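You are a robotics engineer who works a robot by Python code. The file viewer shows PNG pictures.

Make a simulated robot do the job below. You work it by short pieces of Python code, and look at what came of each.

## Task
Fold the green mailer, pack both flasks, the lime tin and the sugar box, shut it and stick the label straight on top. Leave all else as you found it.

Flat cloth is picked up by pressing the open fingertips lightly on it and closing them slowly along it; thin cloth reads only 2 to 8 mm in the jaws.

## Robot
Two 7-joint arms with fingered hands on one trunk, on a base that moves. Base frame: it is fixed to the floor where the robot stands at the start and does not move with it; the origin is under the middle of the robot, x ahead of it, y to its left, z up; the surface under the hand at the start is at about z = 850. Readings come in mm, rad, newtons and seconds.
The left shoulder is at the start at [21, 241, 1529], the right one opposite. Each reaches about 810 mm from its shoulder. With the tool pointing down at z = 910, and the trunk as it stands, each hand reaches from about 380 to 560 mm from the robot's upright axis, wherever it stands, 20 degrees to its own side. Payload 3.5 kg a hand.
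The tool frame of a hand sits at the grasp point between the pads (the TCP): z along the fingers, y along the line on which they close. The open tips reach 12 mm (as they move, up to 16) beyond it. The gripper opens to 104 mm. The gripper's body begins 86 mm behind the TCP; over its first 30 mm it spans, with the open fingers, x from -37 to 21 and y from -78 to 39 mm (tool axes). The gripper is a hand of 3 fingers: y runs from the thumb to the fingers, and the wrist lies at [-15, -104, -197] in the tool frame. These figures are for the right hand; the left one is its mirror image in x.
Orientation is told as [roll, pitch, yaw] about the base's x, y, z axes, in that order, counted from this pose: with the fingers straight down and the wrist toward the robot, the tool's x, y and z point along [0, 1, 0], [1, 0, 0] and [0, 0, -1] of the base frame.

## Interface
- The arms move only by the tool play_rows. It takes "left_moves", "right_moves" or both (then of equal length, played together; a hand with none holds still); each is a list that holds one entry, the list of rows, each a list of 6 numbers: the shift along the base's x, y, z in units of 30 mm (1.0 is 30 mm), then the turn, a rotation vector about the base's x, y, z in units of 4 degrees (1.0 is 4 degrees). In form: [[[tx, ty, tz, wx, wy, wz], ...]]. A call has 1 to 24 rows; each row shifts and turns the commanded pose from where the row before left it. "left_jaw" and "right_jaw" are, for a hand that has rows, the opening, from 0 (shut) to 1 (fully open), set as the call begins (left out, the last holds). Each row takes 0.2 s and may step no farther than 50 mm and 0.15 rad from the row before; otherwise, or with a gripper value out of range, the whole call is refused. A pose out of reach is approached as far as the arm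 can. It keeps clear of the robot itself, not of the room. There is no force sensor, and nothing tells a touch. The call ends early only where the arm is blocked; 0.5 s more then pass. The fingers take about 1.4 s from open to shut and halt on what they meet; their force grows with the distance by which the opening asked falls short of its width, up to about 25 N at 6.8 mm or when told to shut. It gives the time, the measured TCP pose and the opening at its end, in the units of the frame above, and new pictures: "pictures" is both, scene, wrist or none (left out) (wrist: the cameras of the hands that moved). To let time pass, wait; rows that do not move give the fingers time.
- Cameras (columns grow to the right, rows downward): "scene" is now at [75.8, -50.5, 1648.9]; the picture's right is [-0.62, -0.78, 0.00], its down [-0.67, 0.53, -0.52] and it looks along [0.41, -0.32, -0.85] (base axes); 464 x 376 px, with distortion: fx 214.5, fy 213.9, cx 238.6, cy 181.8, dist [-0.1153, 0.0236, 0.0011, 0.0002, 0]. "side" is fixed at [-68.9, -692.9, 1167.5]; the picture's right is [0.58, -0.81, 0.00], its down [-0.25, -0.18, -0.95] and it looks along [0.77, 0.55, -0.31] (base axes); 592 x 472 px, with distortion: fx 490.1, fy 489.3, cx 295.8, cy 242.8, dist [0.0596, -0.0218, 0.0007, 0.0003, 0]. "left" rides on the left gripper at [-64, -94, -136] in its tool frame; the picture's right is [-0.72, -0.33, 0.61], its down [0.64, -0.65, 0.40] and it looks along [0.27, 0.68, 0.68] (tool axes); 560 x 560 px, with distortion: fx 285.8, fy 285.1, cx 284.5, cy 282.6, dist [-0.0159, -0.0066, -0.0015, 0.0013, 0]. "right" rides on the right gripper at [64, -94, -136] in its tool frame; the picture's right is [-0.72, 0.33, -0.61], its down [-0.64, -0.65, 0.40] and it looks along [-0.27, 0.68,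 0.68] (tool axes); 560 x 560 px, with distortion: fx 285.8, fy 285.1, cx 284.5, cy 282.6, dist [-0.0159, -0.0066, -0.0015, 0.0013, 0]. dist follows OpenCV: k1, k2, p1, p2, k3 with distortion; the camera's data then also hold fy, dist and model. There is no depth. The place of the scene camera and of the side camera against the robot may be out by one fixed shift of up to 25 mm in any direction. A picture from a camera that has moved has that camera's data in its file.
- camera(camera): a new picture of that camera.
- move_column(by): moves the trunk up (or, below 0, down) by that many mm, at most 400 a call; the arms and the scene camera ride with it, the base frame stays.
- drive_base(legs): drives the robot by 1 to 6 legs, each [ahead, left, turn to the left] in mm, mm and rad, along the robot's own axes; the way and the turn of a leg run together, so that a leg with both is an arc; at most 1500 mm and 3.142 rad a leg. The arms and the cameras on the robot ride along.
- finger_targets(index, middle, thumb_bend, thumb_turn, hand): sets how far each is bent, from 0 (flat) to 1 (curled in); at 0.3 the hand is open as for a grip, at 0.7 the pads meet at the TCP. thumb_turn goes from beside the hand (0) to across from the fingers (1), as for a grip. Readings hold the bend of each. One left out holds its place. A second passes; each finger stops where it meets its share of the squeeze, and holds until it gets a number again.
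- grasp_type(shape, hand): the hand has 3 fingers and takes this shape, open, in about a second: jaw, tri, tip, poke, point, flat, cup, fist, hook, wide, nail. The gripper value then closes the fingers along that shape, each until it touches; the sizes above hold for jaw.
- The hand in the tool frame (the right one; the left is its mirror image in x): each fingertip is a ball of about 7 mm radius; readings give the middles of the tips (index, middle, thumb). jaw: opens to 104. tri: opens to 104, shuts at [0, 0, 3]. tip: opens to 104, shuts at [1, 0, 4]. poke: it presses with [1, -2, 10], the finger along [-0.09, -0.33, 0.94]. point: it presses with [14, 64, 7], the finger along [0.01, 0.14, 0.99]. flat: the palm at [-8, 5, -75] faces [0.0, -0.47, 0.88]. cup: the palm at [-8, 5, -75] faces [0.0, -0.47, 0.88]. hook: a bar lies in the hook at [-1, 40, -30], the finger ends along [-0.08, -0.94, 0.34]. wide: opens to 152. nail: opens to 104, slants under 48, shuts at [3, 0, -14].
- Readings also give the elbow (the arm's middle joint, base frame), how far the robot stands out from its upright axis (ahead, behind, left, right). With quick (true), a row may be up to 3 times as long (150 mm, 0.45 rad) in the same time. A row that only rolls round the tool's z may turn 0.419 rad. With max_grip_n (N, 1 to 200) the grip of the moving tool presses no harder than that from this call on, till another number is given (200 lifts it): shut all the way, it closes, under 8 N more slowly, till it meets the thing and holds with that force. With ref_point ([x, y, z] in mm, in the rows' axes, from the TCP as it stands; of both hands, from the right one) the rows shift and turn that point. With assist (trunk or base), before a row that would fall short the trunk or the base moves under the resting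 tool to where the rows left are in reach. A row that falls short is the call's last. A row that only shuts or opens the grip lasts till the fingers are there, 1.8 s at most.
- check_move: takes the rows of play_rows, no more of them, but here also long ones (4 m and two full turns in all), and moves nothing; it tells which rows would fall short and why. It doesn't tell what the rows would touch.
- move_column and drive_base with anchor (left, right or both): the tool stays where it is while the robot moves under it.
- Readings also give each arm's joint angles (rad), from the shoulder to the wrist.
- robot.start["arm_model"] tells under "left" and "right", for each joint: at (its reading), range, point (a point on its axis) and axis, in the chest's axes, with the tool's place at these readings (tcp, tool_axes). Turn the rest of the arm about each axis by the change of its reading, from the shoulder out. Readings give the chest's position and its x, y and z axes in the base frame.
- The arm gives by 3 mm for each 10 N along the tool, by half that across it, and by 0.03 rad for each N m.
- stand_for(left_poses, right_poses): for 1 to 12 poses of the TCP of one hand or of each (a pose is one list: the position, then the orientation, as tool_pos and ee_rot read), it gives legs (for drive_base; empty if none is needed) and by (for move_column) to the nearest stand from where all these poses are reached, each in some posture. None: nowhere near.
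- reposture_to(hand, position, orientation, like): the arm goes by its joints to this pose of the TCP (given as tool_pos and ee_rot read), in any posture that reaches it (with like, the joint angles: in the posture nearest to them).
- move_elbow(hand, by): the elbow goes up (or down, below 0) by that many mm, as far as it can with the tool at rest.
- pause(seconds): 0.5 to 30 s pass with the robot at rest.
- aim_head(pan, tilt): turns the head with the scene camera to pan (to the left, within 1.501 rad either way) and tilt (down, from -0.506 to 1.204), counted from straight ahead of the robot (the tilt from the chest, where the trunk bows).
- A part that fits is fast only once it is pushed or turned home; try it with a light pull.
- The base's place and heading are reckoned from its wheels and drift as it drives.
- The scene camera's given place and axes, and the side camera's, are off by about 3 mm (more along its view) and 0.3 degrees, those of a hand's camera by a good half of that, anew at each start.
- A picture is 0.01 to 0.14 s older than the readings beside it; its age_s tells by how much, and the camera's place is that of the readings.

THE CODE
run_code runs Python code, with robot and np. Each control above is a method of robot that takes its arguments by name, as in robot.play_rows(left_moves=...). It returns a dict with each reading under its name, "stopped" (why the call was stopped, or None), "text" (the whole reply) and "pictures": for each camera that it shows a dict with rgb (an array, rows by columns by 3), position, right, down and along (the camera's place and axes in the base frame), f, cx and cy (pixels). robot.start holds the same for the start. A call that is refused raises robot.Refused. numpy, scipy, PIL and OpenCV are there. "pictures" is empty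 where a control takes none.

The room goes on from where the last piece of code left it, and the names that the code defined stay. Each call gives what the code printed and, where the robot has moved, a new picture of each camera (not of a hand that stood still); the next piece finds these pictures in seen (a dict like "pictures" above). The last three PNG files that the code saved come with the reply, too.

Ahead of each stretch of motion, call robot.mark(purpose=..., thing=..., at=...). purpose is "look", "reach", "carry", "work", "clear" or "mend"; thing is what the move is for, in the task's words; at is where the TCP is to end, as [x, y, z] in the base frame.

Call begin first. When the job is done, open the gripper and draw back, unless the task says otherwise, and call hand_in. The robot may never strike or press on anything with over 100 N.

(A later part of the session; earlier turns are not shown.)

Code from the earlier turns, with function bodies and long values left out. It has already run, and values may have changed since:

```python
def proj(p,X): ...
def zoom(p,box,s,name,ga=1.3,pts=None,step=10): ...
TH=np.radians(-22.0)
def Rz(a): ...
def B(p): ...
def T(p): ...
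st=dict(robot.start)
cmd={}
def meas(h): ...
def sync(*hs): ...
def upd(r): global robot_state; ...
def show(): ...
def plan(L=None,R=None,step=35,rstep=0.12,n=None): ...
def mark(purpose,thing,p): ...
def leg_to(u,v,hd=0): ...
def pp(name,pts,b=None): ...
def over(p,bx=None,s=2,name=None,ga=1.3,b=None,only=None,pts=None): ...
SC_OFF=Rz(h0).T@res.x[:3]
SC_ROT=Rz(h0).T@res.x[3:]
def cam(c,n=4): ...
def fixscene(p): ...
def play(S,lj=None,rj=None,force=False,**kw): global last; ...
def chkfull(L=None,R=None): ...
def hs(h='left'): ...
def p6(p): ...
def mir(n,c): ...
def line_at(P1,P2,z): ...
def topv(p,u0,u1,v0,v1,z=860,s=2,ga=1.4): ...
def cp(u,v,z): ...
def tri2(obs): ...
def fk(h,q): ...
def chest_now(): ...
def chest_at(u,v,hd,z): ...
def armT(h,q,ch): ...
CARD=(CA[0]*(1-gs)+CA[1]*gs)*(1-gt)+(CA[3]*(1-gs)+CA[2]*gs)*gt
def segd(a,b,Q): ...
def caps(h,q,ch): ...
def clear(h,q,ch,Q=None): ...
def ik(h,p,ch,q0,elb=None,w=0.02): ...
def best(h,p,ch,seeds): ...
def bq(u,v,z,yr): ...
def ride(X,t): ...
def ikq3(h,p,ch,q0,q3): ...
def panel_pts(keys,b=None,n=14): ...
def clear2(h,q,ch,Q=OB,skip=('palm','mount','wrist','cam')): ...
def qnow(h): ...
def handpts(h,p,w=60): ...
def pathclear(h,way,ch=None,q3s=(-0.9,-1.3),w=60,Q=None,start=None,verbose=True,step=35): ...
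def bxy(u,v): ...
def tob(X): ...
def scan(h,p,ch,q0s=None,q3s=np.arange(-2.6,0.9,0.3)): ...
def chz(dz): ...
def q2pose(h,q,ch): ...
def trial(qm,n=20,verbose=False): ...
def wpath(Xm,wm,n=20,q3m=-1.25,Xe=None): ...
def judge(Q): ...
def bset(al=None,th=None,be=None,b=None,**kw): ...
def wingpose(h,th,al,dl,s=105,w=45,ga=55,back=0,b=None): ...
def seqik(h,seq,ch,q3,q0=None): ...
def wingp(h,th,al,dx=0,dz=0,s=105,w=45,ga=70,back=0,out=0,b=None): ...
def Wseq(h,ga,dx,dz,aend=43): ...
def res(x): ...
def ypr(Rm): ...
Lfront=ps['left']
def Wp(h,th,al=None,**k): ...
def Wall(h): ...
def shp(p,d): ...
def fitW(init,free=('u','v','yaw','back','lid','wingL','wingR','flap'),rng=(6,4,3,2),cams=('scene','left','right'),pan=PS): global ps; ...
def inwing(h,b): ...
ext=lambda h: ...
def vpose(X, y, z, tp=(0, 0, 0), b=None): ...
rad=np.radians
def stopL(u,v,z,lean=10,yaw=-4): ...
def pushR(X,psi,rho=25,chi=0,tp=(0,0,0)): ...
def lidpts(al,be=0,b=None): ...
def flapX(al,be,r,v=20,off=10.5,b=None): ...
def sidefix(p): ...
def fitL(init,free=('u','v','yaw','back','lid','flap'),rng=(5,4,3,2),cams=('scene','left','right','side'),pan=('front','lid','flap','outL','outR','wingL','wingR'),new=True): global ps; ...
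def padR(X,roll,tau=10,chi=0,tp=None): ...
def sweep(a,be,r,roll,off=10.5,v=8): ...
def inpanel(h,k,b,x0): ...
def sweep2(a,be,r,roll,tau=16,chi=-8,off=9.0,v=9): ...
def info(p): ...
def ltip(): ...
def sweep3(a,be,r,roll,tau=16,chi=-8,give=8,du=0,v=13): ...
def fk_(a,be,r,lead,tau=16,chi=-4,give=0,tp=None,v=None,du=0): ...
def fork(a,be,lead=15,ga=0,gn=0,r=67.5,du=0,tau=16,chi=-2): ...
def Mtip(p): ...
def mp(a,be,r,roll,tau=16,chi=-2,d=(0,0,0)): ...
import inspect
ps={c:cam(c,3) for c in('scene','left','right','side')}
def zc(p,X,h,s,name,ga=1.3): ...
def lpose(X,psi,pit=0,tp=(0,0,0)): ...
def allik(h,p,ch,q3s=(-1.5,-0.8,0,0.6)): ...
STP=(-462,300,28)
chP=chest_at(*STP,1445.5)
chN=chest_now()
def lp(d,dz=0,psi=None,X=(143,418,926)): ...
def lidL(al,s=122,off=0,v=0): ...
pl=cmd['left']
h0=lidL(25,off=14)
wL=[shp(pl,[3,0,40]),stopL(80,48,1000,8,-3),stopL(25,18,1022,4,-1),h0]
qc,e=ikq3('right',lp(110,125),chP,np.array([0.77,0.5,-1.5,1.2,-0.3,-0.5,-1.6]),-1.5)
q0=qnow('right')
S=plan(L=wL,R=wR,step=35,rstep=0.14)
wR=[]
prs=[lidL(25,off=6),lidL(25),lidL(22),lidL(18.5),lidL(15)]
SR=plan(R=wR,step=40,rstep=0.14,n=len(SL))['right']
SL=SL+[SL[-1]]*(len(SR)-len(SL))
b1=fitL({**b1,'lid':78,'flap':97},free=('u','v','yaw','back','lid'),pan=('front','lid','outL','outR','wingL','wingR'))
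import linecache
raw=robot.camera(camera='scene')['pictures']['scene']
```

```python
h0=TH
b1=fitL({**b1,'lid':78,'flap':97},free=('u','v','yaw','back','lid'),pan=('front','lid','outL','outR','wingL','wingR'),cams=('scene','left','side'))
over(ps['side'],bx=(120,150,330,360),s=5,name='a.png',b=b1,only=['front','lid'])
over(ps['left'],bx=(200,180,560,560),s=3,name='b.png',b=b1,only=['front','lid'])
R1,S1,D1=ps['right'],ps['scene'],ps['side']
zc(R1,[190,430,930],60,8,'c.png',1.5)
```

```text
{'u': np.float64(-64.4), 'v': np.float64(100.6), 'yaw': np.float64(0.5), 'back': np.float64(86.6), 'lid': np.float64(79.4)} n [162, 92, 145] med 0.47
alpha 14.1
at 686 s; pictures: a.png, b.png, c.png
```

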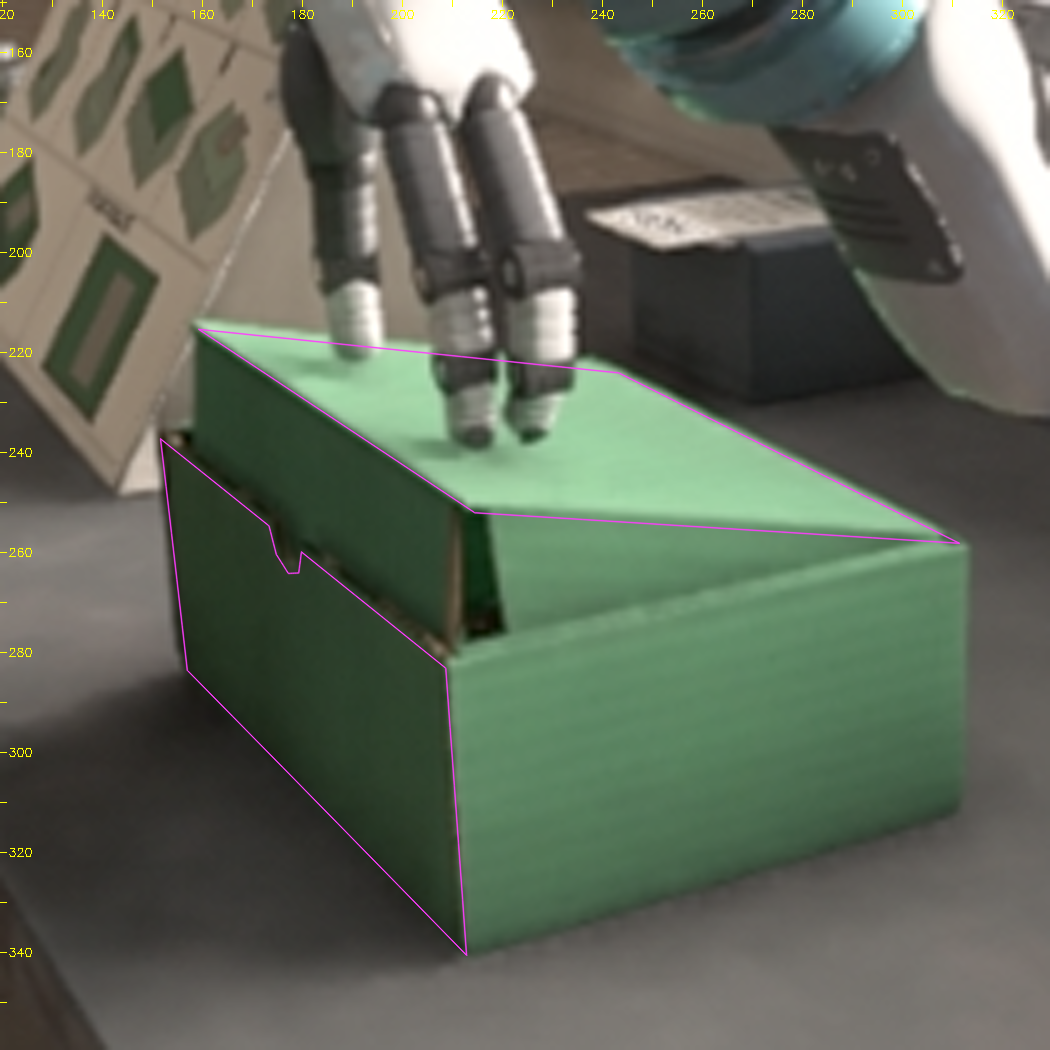

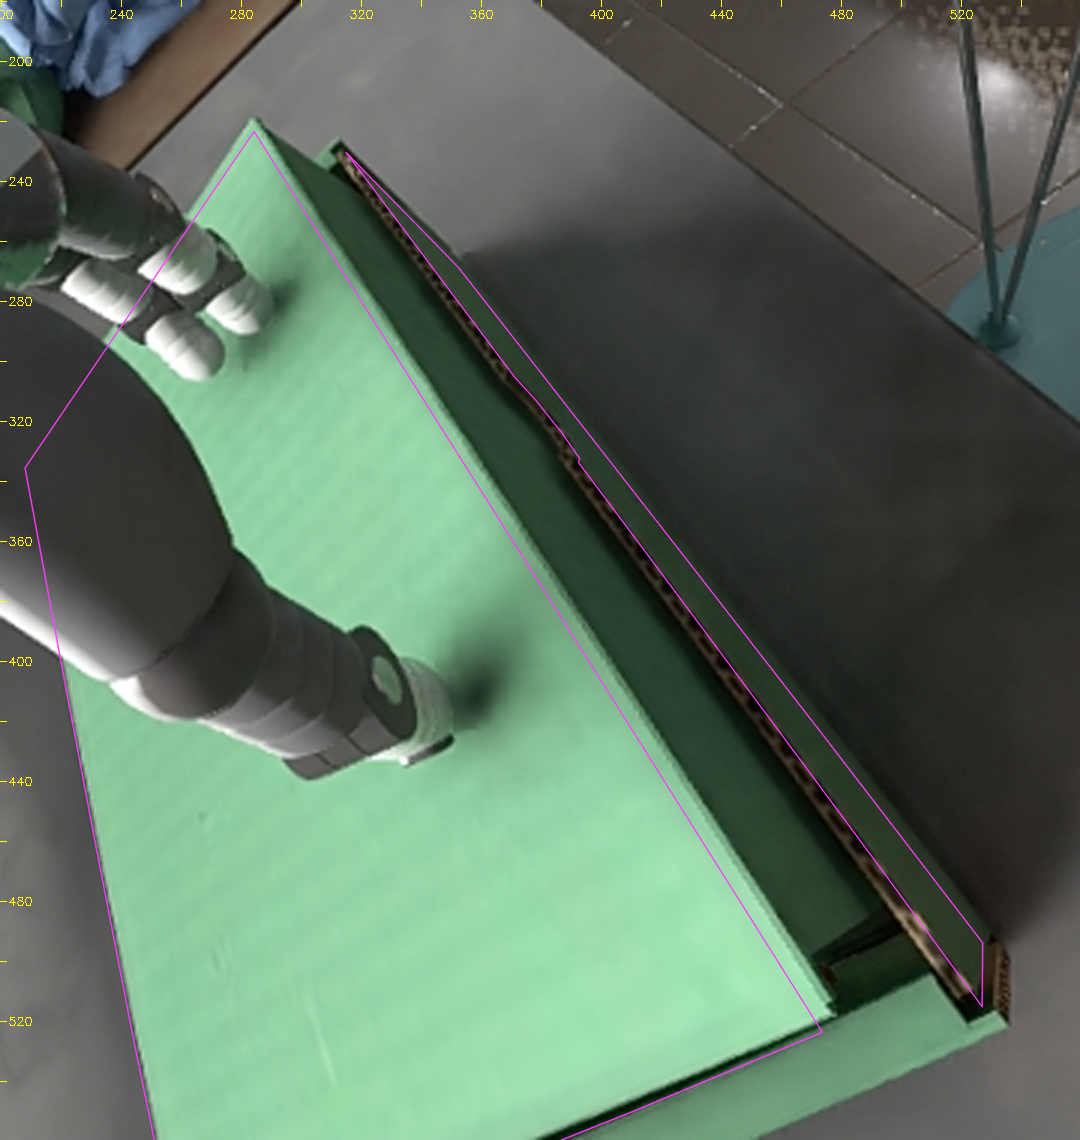

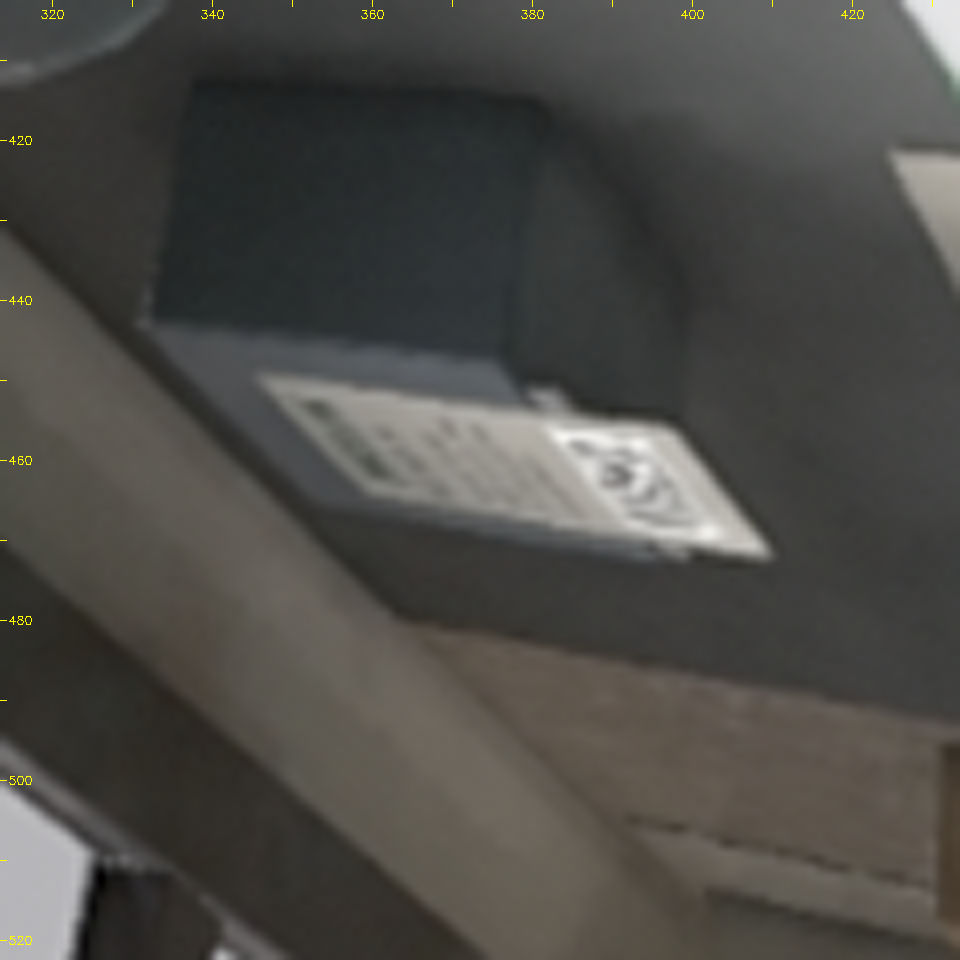

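```python
prs=[lidL(a) for a in(12,9,6.5,4.5,3)]
mark('work','lid of the mailer',prs[-1])
r=play({'left':prs})
hs('left')
b1=fitL({**b1,'lid':90,'flap':92},free=('u','v','yaw','back','lid'),pan=('front','lid','outL','outR'),cams=('scene','left','side'))
over(ps['side'],bx=(120,150,330,360),s=5,name='a.png',b=b1,only=['front'])
over(ps['left'],bx=(200,180,560,560),s=3,name='b.png',b=b1,only=['front'])
```

```text
left TCP box [-42.2   2.5  99.4] err [-0.3  2.3  0.5] ang 0.1 bend [0.38, 0.38, 0.39, 0.99] w 82.4
   tips box [[-46.7, -45.6, 94.0], [-31.0, -45.9, 95.7], [-41.8, 53.5, 96.6]] tool [[-4.6, 48.1, 5.3], [11.1, 48.4, 3.7], [0.5, -51.0, 2.9]]
{'u': np.float64(-64.3), 'v': np.float64(100.7), 'yaw': np.float64(0.1), 'back': np.float64(86.9), 'lid': np.float64(93.0)} n [172, 87, 131] med 0.73
alpha 0.1
at 687 s; pictures: scene, right, left, side, a.png, b.png
```

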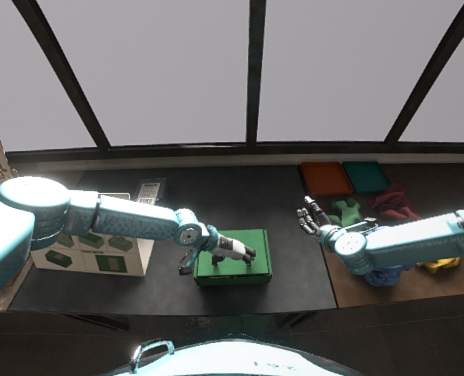

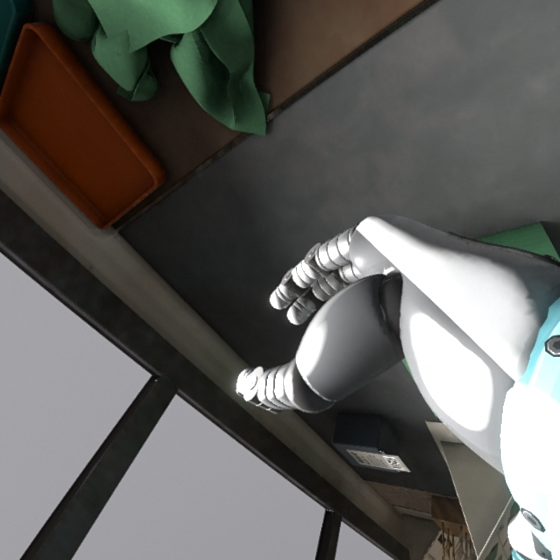

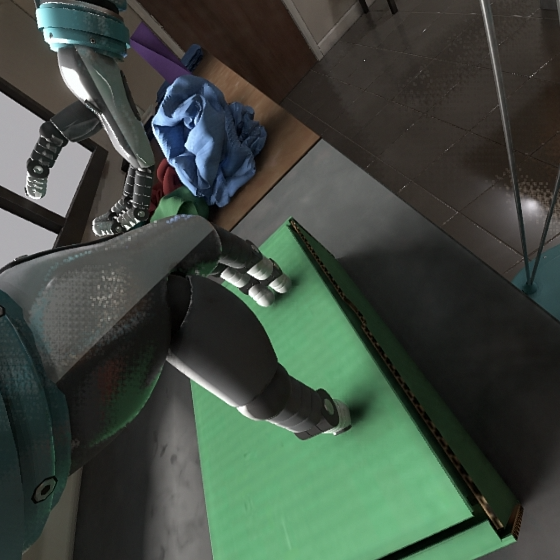

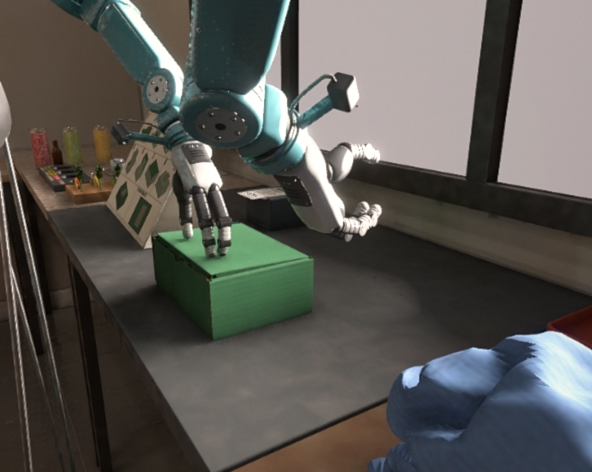

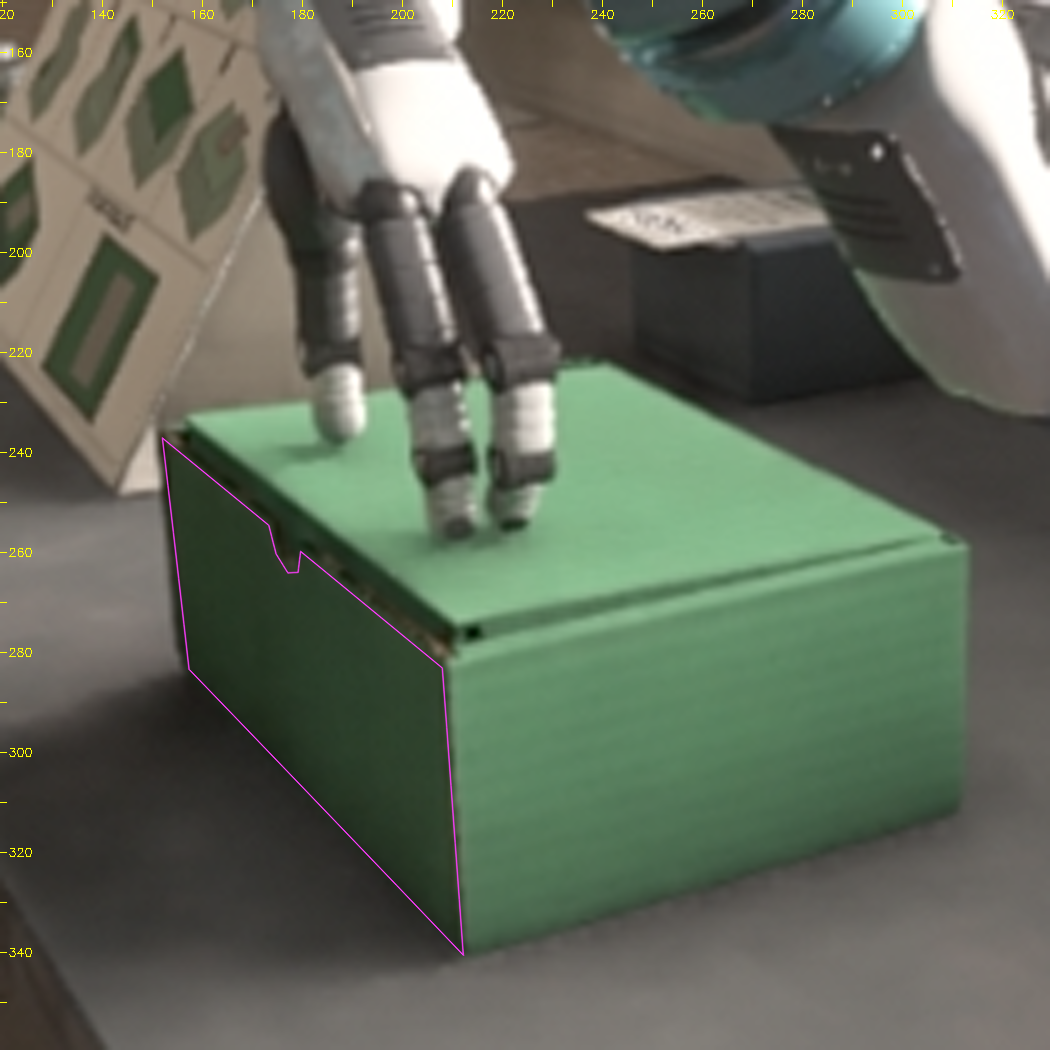

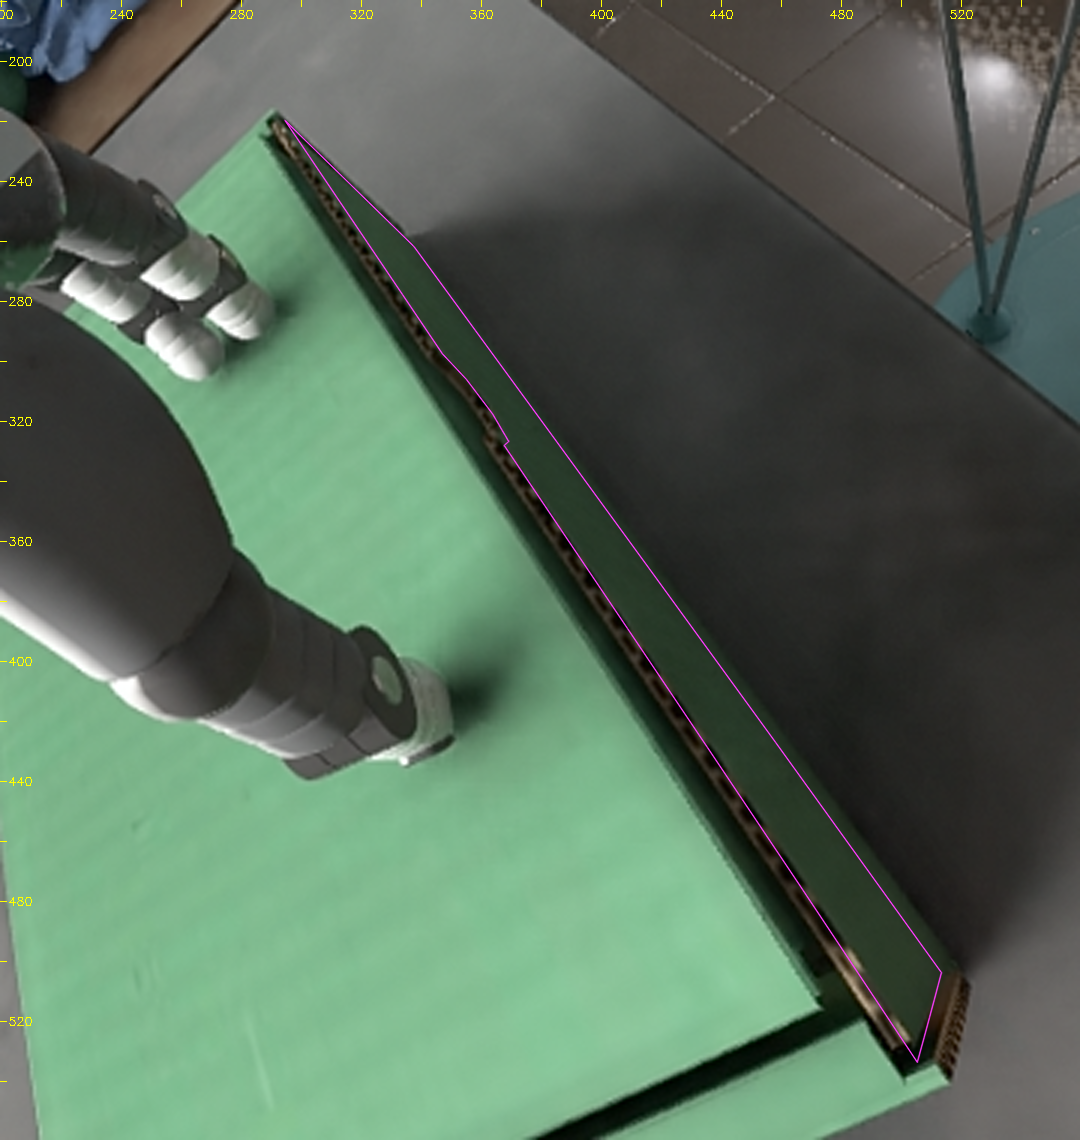

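```python
prs=[lidL(1.5),lidL(0.3),lidL(-0.7)]
mark('work','lid of the mailer',prs[-1])
r=play({'left':prs})
hs('left')
ps={c:cam(c,3) for c in('scene','left','side')}
zoom(ps['side'],(140,200,330,350),6,'a.png')
zoom(ps['left'],(200,180,560,560),3,'b.png')
```

```text
left TCP box [-41.4   2.7  91.1] err [1.2 2.5 0.4] ang 0.1 bend [0.38, 0.38, 0.39, 0.99] w 82.4
   tips box [[-47.3, -45.3, 86.5], [-31.3, -46.8, 87.1], [-41.0, 53.7, 88.1]] tool [[-6.0, 48.0, 4.6], [10.0, 49.5, 4.1], [0.5, -51.0, 2.9]]
at 688 s; pictures: scene, left, side, a.png, b.png
```

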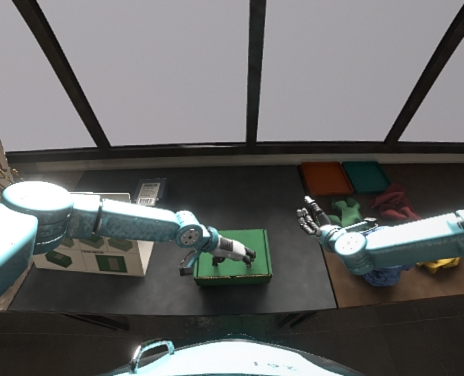

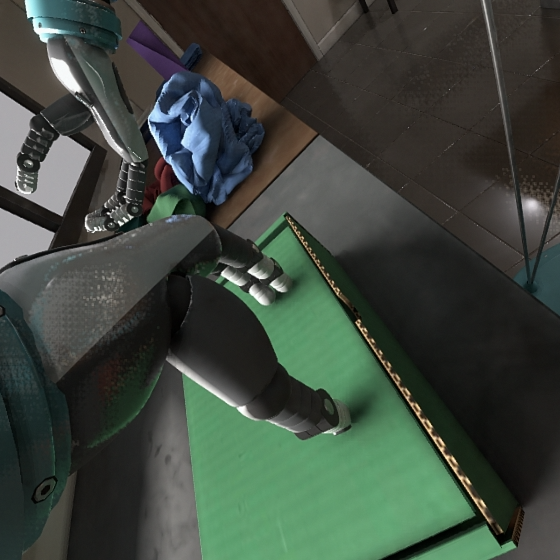

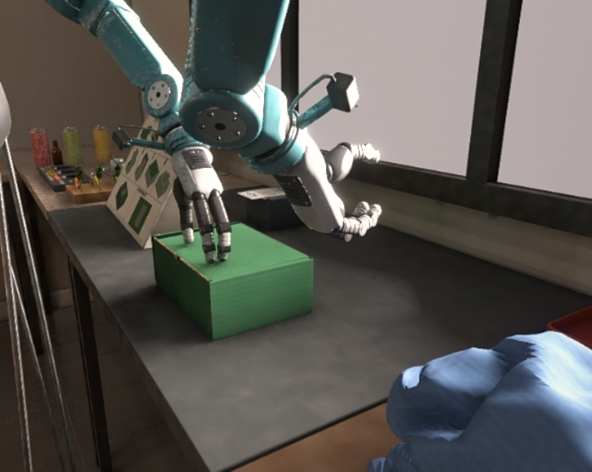

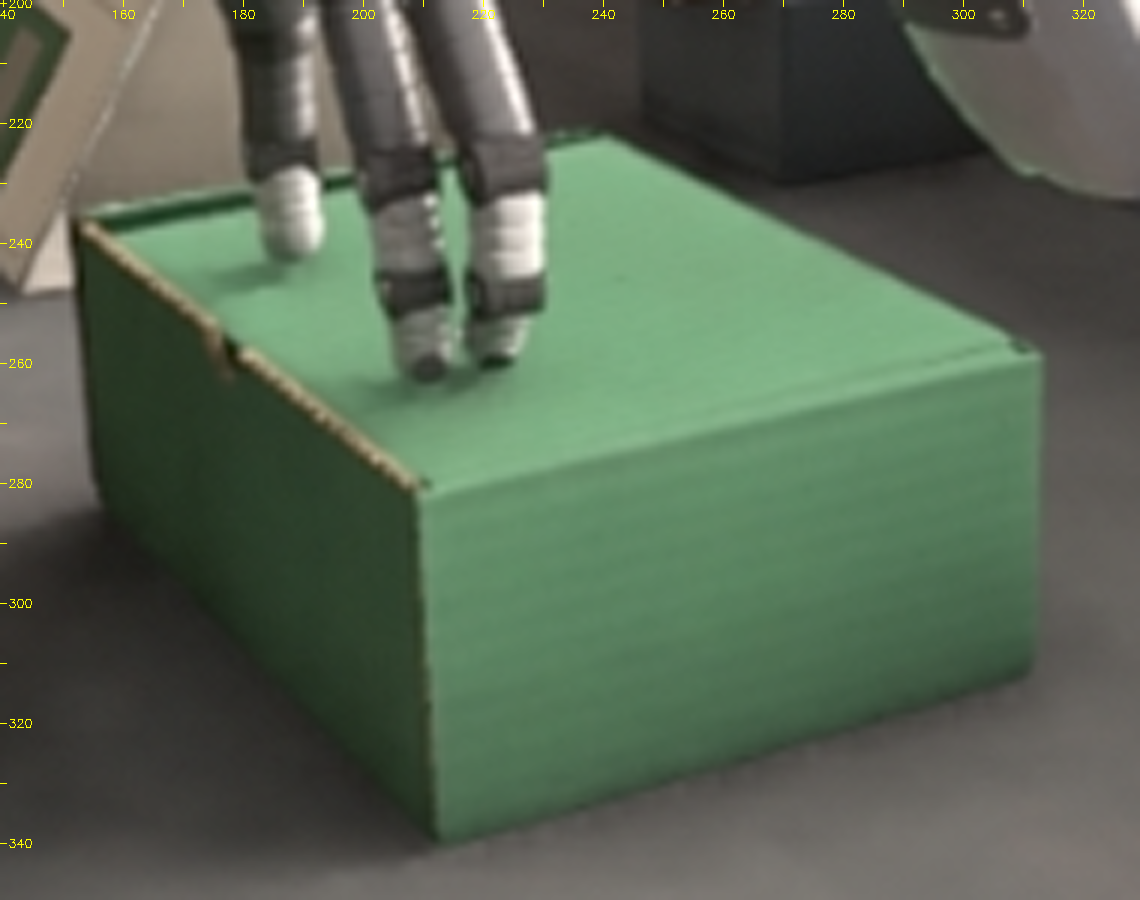

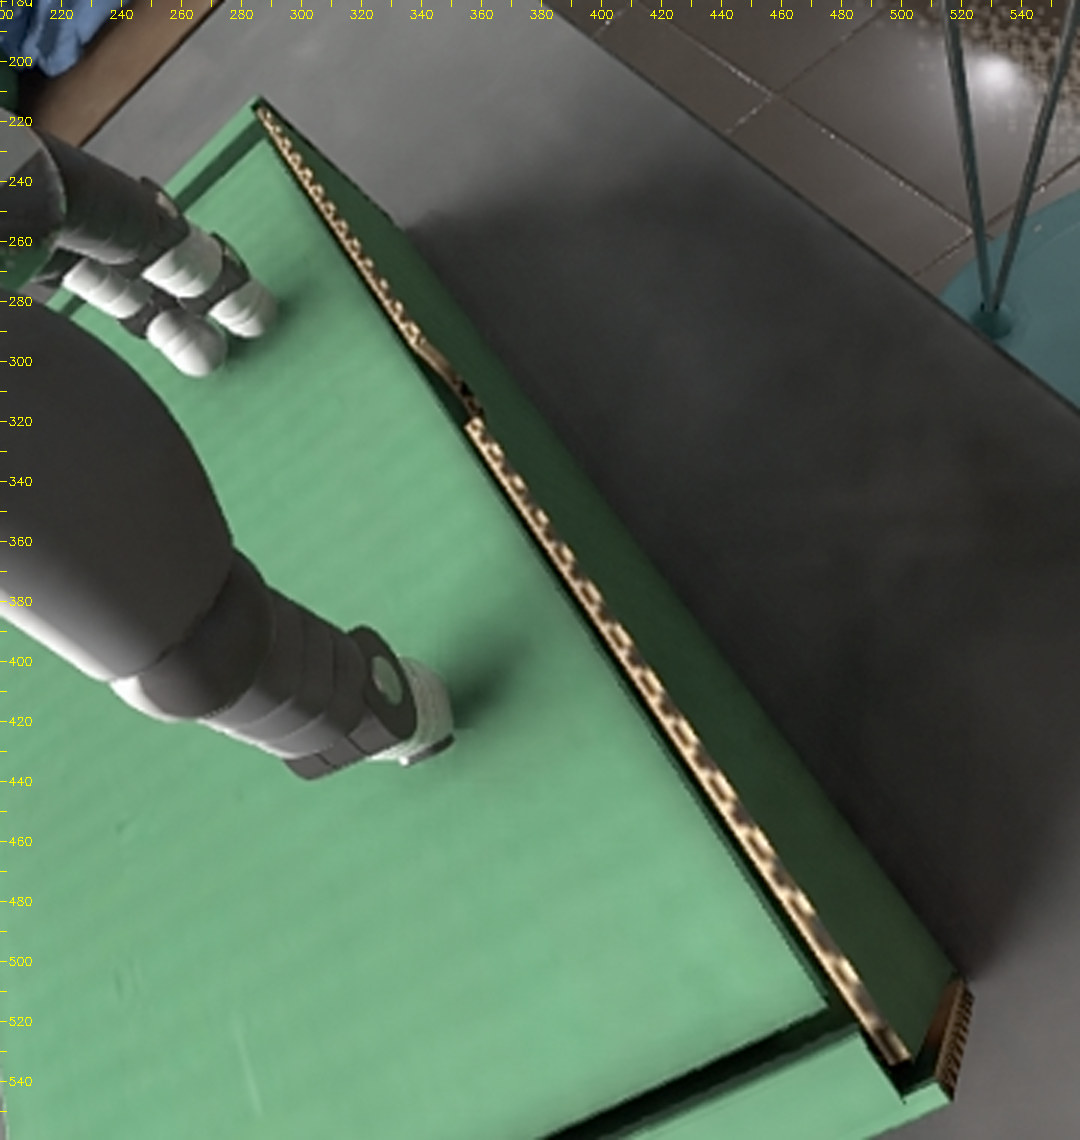

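```python
pl=cmd['left'];PARK=vpose([0,95,1040],[0,-1,0],[0,0,-1])
mark('clear','lid of the mailer',PARK)
S=[shp(pl,[0,0,8]),shp(pl,[0,0,24])]
c0=cmd['left'];cmd['left']=S[-1];S+=plan(L=[shp(pl,[8,20,60]),PARK],step=35)['left'];cmd['left']=c0
r=play({'left':S})
show()
b1=fitL({**b1,'lid':93,'flap':92},free=('u','v','yaw','back','lid'),pan=('front','lid','outL','outR'),cams=('scene','left','side'))
over(ps['side'],bx=(140,200,330,350),s=6,name='a.png',b=b1,only=['front'])
over(ps['left'],s=2,name='b.png',b=b1,only=['front','lid'])
R1,S1,D1,L1=ps['right'],ps['scene'],ps['side'],ps['left']
```

```text
left T [ -61.1  196.2 1037.1] ypr [-89.3   0.2   0.1] err [ 2.9  0.6 -2.9] 0.2 w 82.4 jaw [0.38, 0.38, 0.39, 0.99] 
    tips [[-66.6, 148.1, 1032.4], [-50.0, 148.1, 1033.2], [-61.2, 247.2, 1034.4]] elbow [-183.  504. 1372.] q [1.34, 0.668, -1.941, 1.63, 1.868, -0.55, -0.867]
right T [  20.5 -123.2 1057. ] ypr [  15.8   89.6 -179.7] err [ 4.8 -1.2  0.3] 0.3 w 46.8 jaw [0.52, 0.52, 0.52, 1.0] 
    tips [[26.5, -128.3, 1027.3], [21.7, -111.0, 1026.8], [23.7, -122.5, 1088.3]] elbow [-241. -343. 1359.] q [1.271, 0.806, -2.243, 1.861, -0.356, -0.82, -1.098]
t 690.3 chest [-457.9  102.7 1445.4] out [505.0, 240.0, 480.0, 520.0]
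{'u': np.float64(-65.3), 'v': np.float64(102.5), 'yaw': np.float64(0.7), 'back': np.float64(89.3), 'lid': np.float64(89.5)} n [188, 120, 140] med 0.55
alpha 1.2
at 690 s; pictures: scene, right, left, side, a.png, b.png
```

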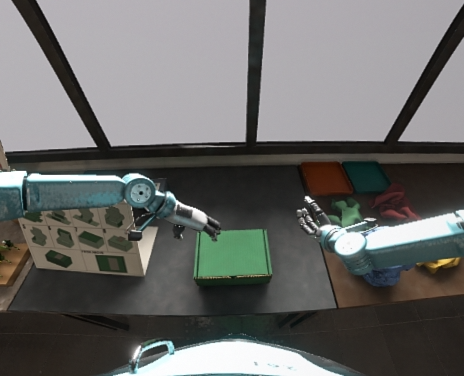

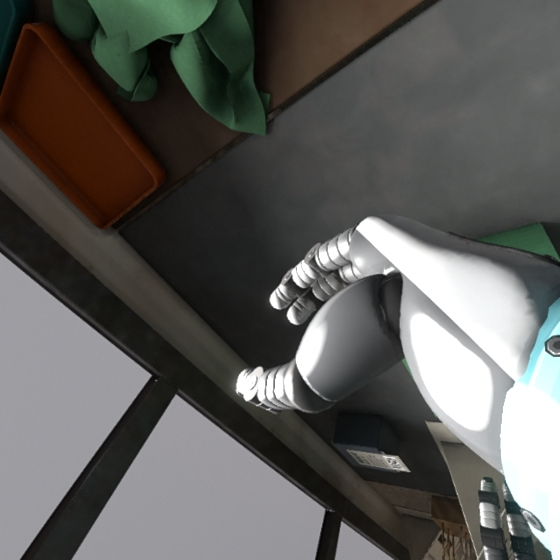

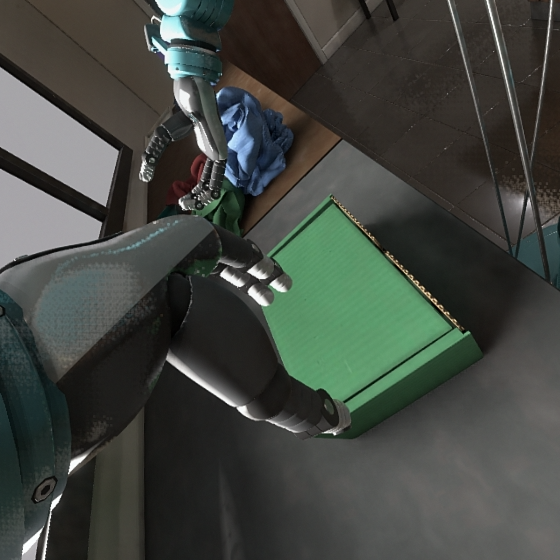

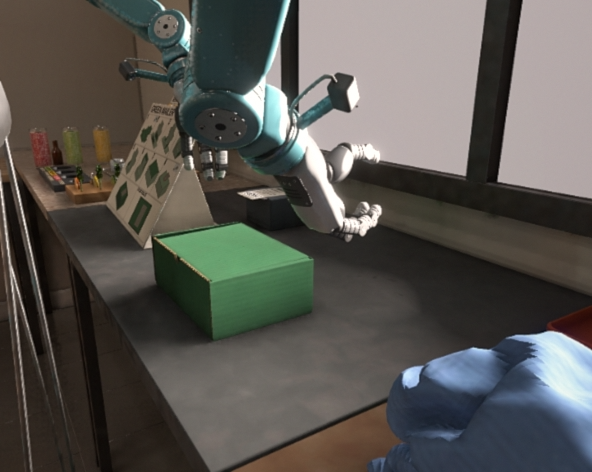

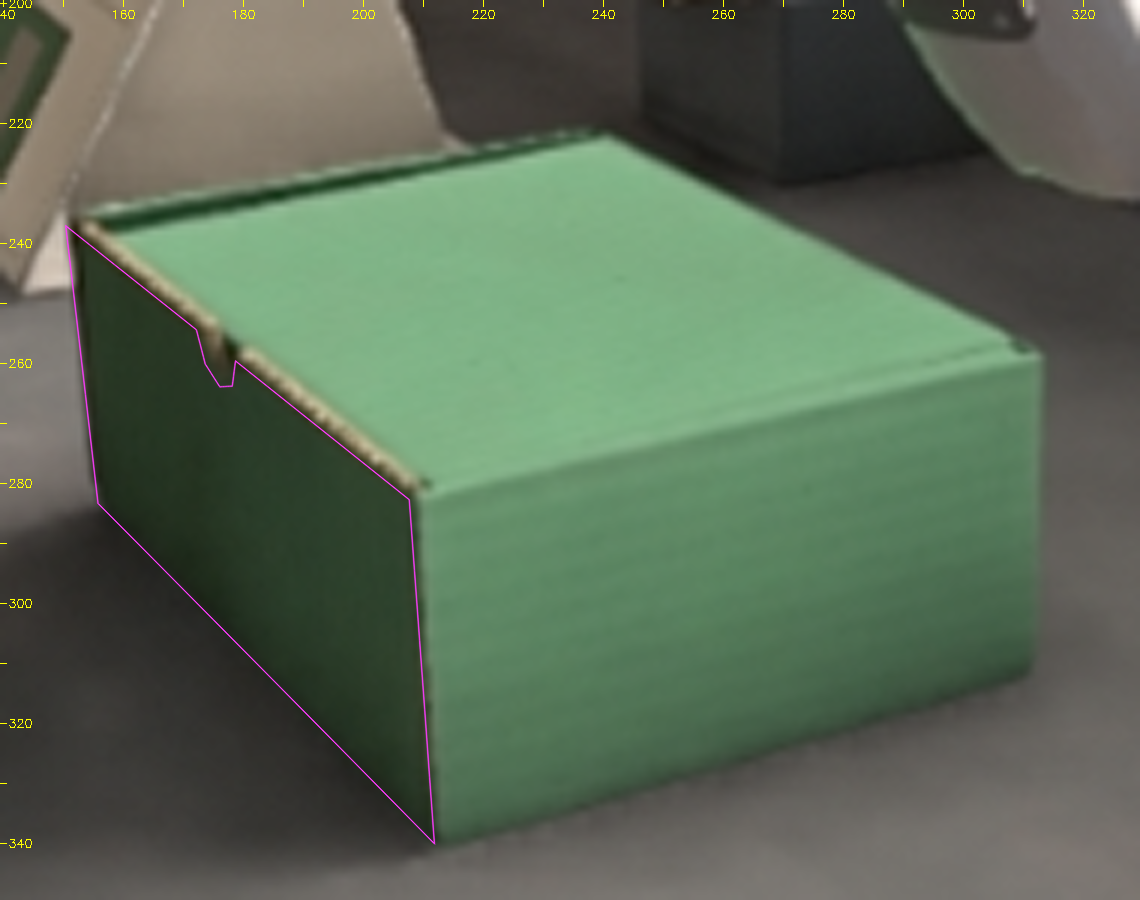

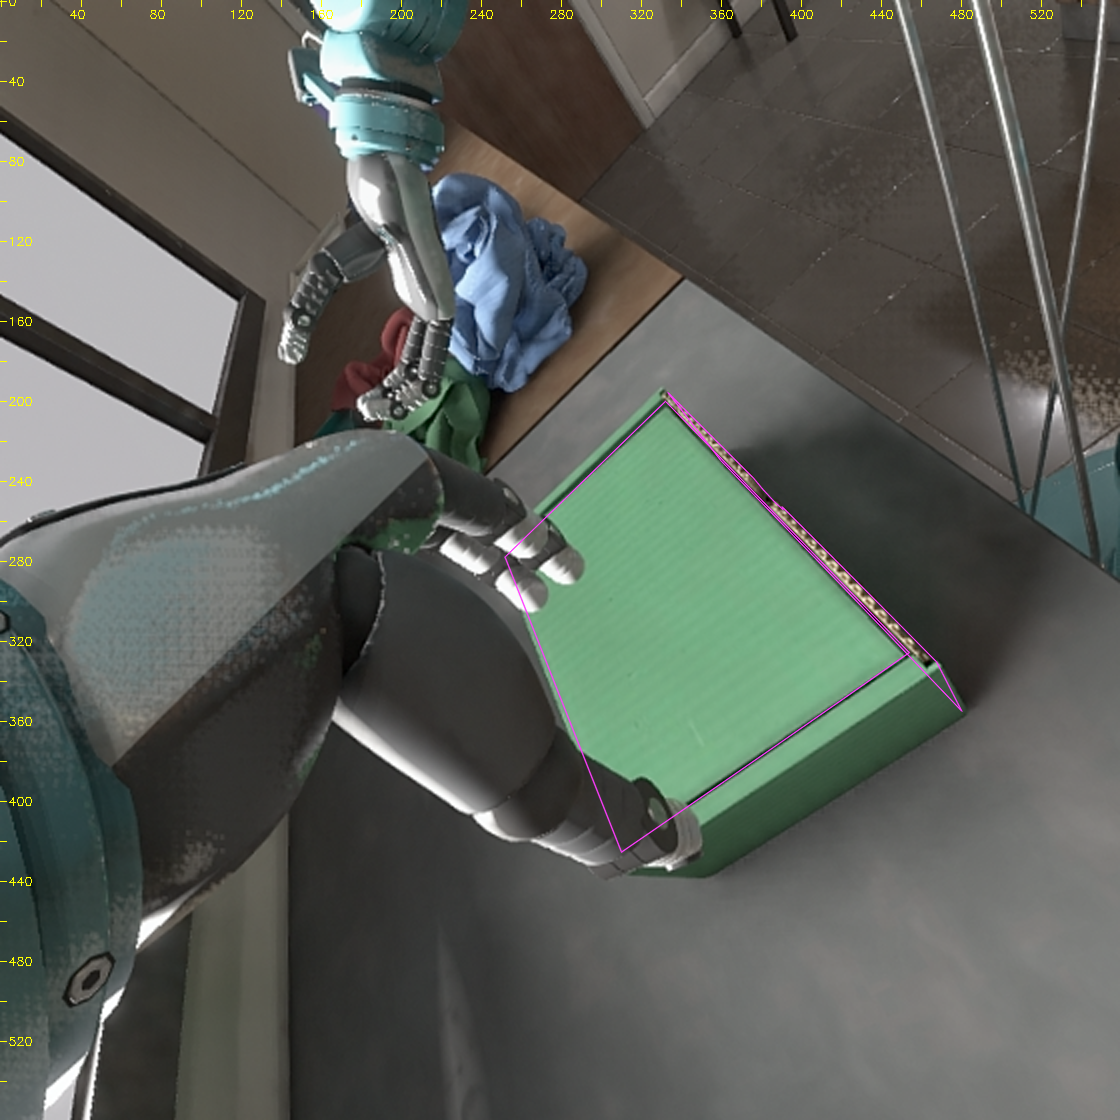

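```python
obs={'FR':[(R1,397.6,455.4),(D1,253.5,199.2),(Lfront,199.7,412.5)],'FL':[(R1,410.6,472.6),(D1,236.0,192.4),(Lfront,175.7,455.5)],'BR':[(R1,345.3,448.9),(Lfront,174.5,376.1)],'BL':[(R1,358.6,464),(Lfront,154.1,411.5)]}
for k,o in obs.items(): print(k,tri2(o))
leg=leg_to(*STP);print(leg)
ql,qr=qnow('left'),qnow('right');chN=chest_now()
for t in np.linspace(0,1,9):
    out=[]
    for h,q in(('left',ql),('right',qr)):
        m=min((round(segd(ride(a,t),ride(b,t),CARD)-r_),n) for n,a,b,r_ in caps(h,q,chN))
        hp=np.array([ride(x,t) for x in handpts(h,meas(h),82 if h=='left' else 47)])
        out+=[m,round(np.min(np.linalg.norm(hp[:,None]-CARD[None],axis=2))-10),np.round(ride(T(meas(h)[0]),t)).tolist()]
    print(t,out,np.round(ride(T(st['left_elbow']),t)),np.round(ride(np.array([-464.7,104.1,0]),t)))
```

```text
FR (array([132.9, 394.7, 922.3]), [[-1.3, 0.8], [-0.9, 0.6], [0.6, -0.2]])
FL (array([129.5, 470. , 924.6]), [[-0.3, 0.6], [0.0, 0.3], [0.5, 0.2]])
BR (array([247.1, 396.8, 922.1]), [[-0.5, 0.6], [0.8, 0.4]])
BL (array([248.1, 472.8, 922.6]), [[-0.2, 0.3], [0.4, 0.2]])
[48.294137746175416, 192.11702249808874, 0.5127197551196598]
0.0 [(143, 'wrist'), 158, [-61.0, 196.0, 1037.0], (518, 'palm'), 505, [21.0, -123.0, 1057.0]] [-183.  504. 1372.] [-465.  104.    0.]
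0.125 [(120, 'mount'), 114, [-62.0, 246.0, 1037.0], (466, 'palm'), 450, [40.0, -68.0, 1057.0]] [-204.  545. 1372.] [-459.  128.    0.]
0.25 [(98, 'mount'), 80, [-66.0, 295.0, 1037.0], (414, 'palm'), 395, [56.0, -11.0, 1057.0]] [-227.  585. 1372.] [-455.  153.    0.]
0.375 [(93, 'mount'), 68, [-73.0, 345.0, 1037.0], (360, 'palm'), 339, [68.0, 47.0, 1057.0]] [-252.  623. 1372.] [-452.  177.    0.]
0.5 [(91, 'palm'), 68, [-84.0, 393.0, 1037.0], (307, 'palm'), 283, [76.0, 105.0, 1057.0]] [-280.  660. 1372.] [-451.  202.    0.]
0.625 [(98, 'palm'), 57, [-97.0, 441.0, 1037.0], (253, 'palm'), 227, [81.0, 164.0, 1057.0]] [-310.  695. 1372.] [-451.  227.    0.]
0.75 [(112, 'palm'), 70, [-114.0, 488.0, 1037.0], (198, 'palm'), 171, [82.0, 223.0, 1057.0]] [-342.  728. 1372.] [-453.  251.    0.]
0.875 [(128, 'palm'), 85, [-133.0, 534.0, 1037.0], (144, 'palm'), 115, [79.0, 281.0, 1057.0]] [-377.  758. 1372.] [-457.  276.    0.]
1.0 [(147, 'palm'), 104, [-155.0, 578.0, 1037.0], (89, 'palm'), 58, [72.0, 340.0, 1057.0]] [-413.  787. 1372.] [-462.  300.    0.]
at 690 s; pictures: none, as the robot has not moved
```

```python
mark('reach','label',lp(110,125))
r=upd(robot.drive_base(legs=[leg]));sync()
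show();print(st['robot x, y, heading'])
ps={c:cam(c,4) for c in('scene','left','right','side')};ps['side']=sidefix(ps['side'])
R2,S2b,D2,L2=ps['right'],ps['scene'],ps['side'],ps['left']
LAB=np.array([[131.5,395.5,923],[247.5,396.5,923],[247.5,472.5,923],[131,471,923]])
def zl(p,X,h,s,name,pts,ga=1.3):
    c=np.array(proj(p,B(np.array(X,float)))).ravel();H,W=p['rgb'].shape[:2]
    x0=int(max(0,min(W-2*h,c[0]-h)));y0=int(max(0,min(H-2*h,c[1]-h)))
    zoom(p,(x0,y0,x0+2*h,y0+2*h),s,name,ga=ga,pts=np.array([B(x) for x in pts]));print(name,x0,y0,np.round(proj(p,np.array([B(x) for x in pts])),1).tolist())
zl(R2,[190,430,923],100,5,'a.png',LAB);zl(S2b,[190,430,923],40,12,'b.png',LAB);zl(L2,[190,430,923],80,6,'c.png',LAB)
```

```text
left T [-147.   568.9 1036.5] ypr [-61.7   0.1   0.2] err [0. 0. 0.] 0.0 w 82.4 jaw [0.38, 0.38, 0.39, 0.99] 
    tips [[-129.6, 523.8, 1031.8], [-114.9, 531.5, 1032.7], [-170.8, 614.1, 1033.7]] elbow [-398.  780. 1375.] q [1.34, 0.668, -1.941, 1.63, 1.866, -0.548, -0.866]
right T [  72.3  324.3 1056.7] ypr [ 35.4  89.5 172.2] err [0. 0. 0.] 0.0 w 46.8 jaw [0.52, 0.52, 0.52, 1.0] 
    tips [[80.0, 322.6, 1027.0], [67.7, 335.6, 1026.5], [74.7, 326.4, 1088.0]] elbow [ -53.    2. 1360.] q [1.271, 0.806, -2.243, 1.861, -0.356, -0.82, -1.098]
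t 692.4 chest [-453.7  301.2 1446.5] out [505.0, 240.0, 482.0, 518.0]
[156.2, 118.1, 0.075]
a.png 138 187 [[277.1, 274.3], [194.1, 262.2], [210.3, 302.8], [284.3, 317.1]]
b.png 236 153 [[280.2, 207.7], [289.1, 186.3], [271.6, 180.2], [261.4, 200.7]]
c.png 102 227 [[206.3, 282.0], [168.6, 297.5], [158.5, 335.1], [197.9, 323.5]]
at 692 s; pictures: scene, right, left, side, a.png, b.png, c.png
```

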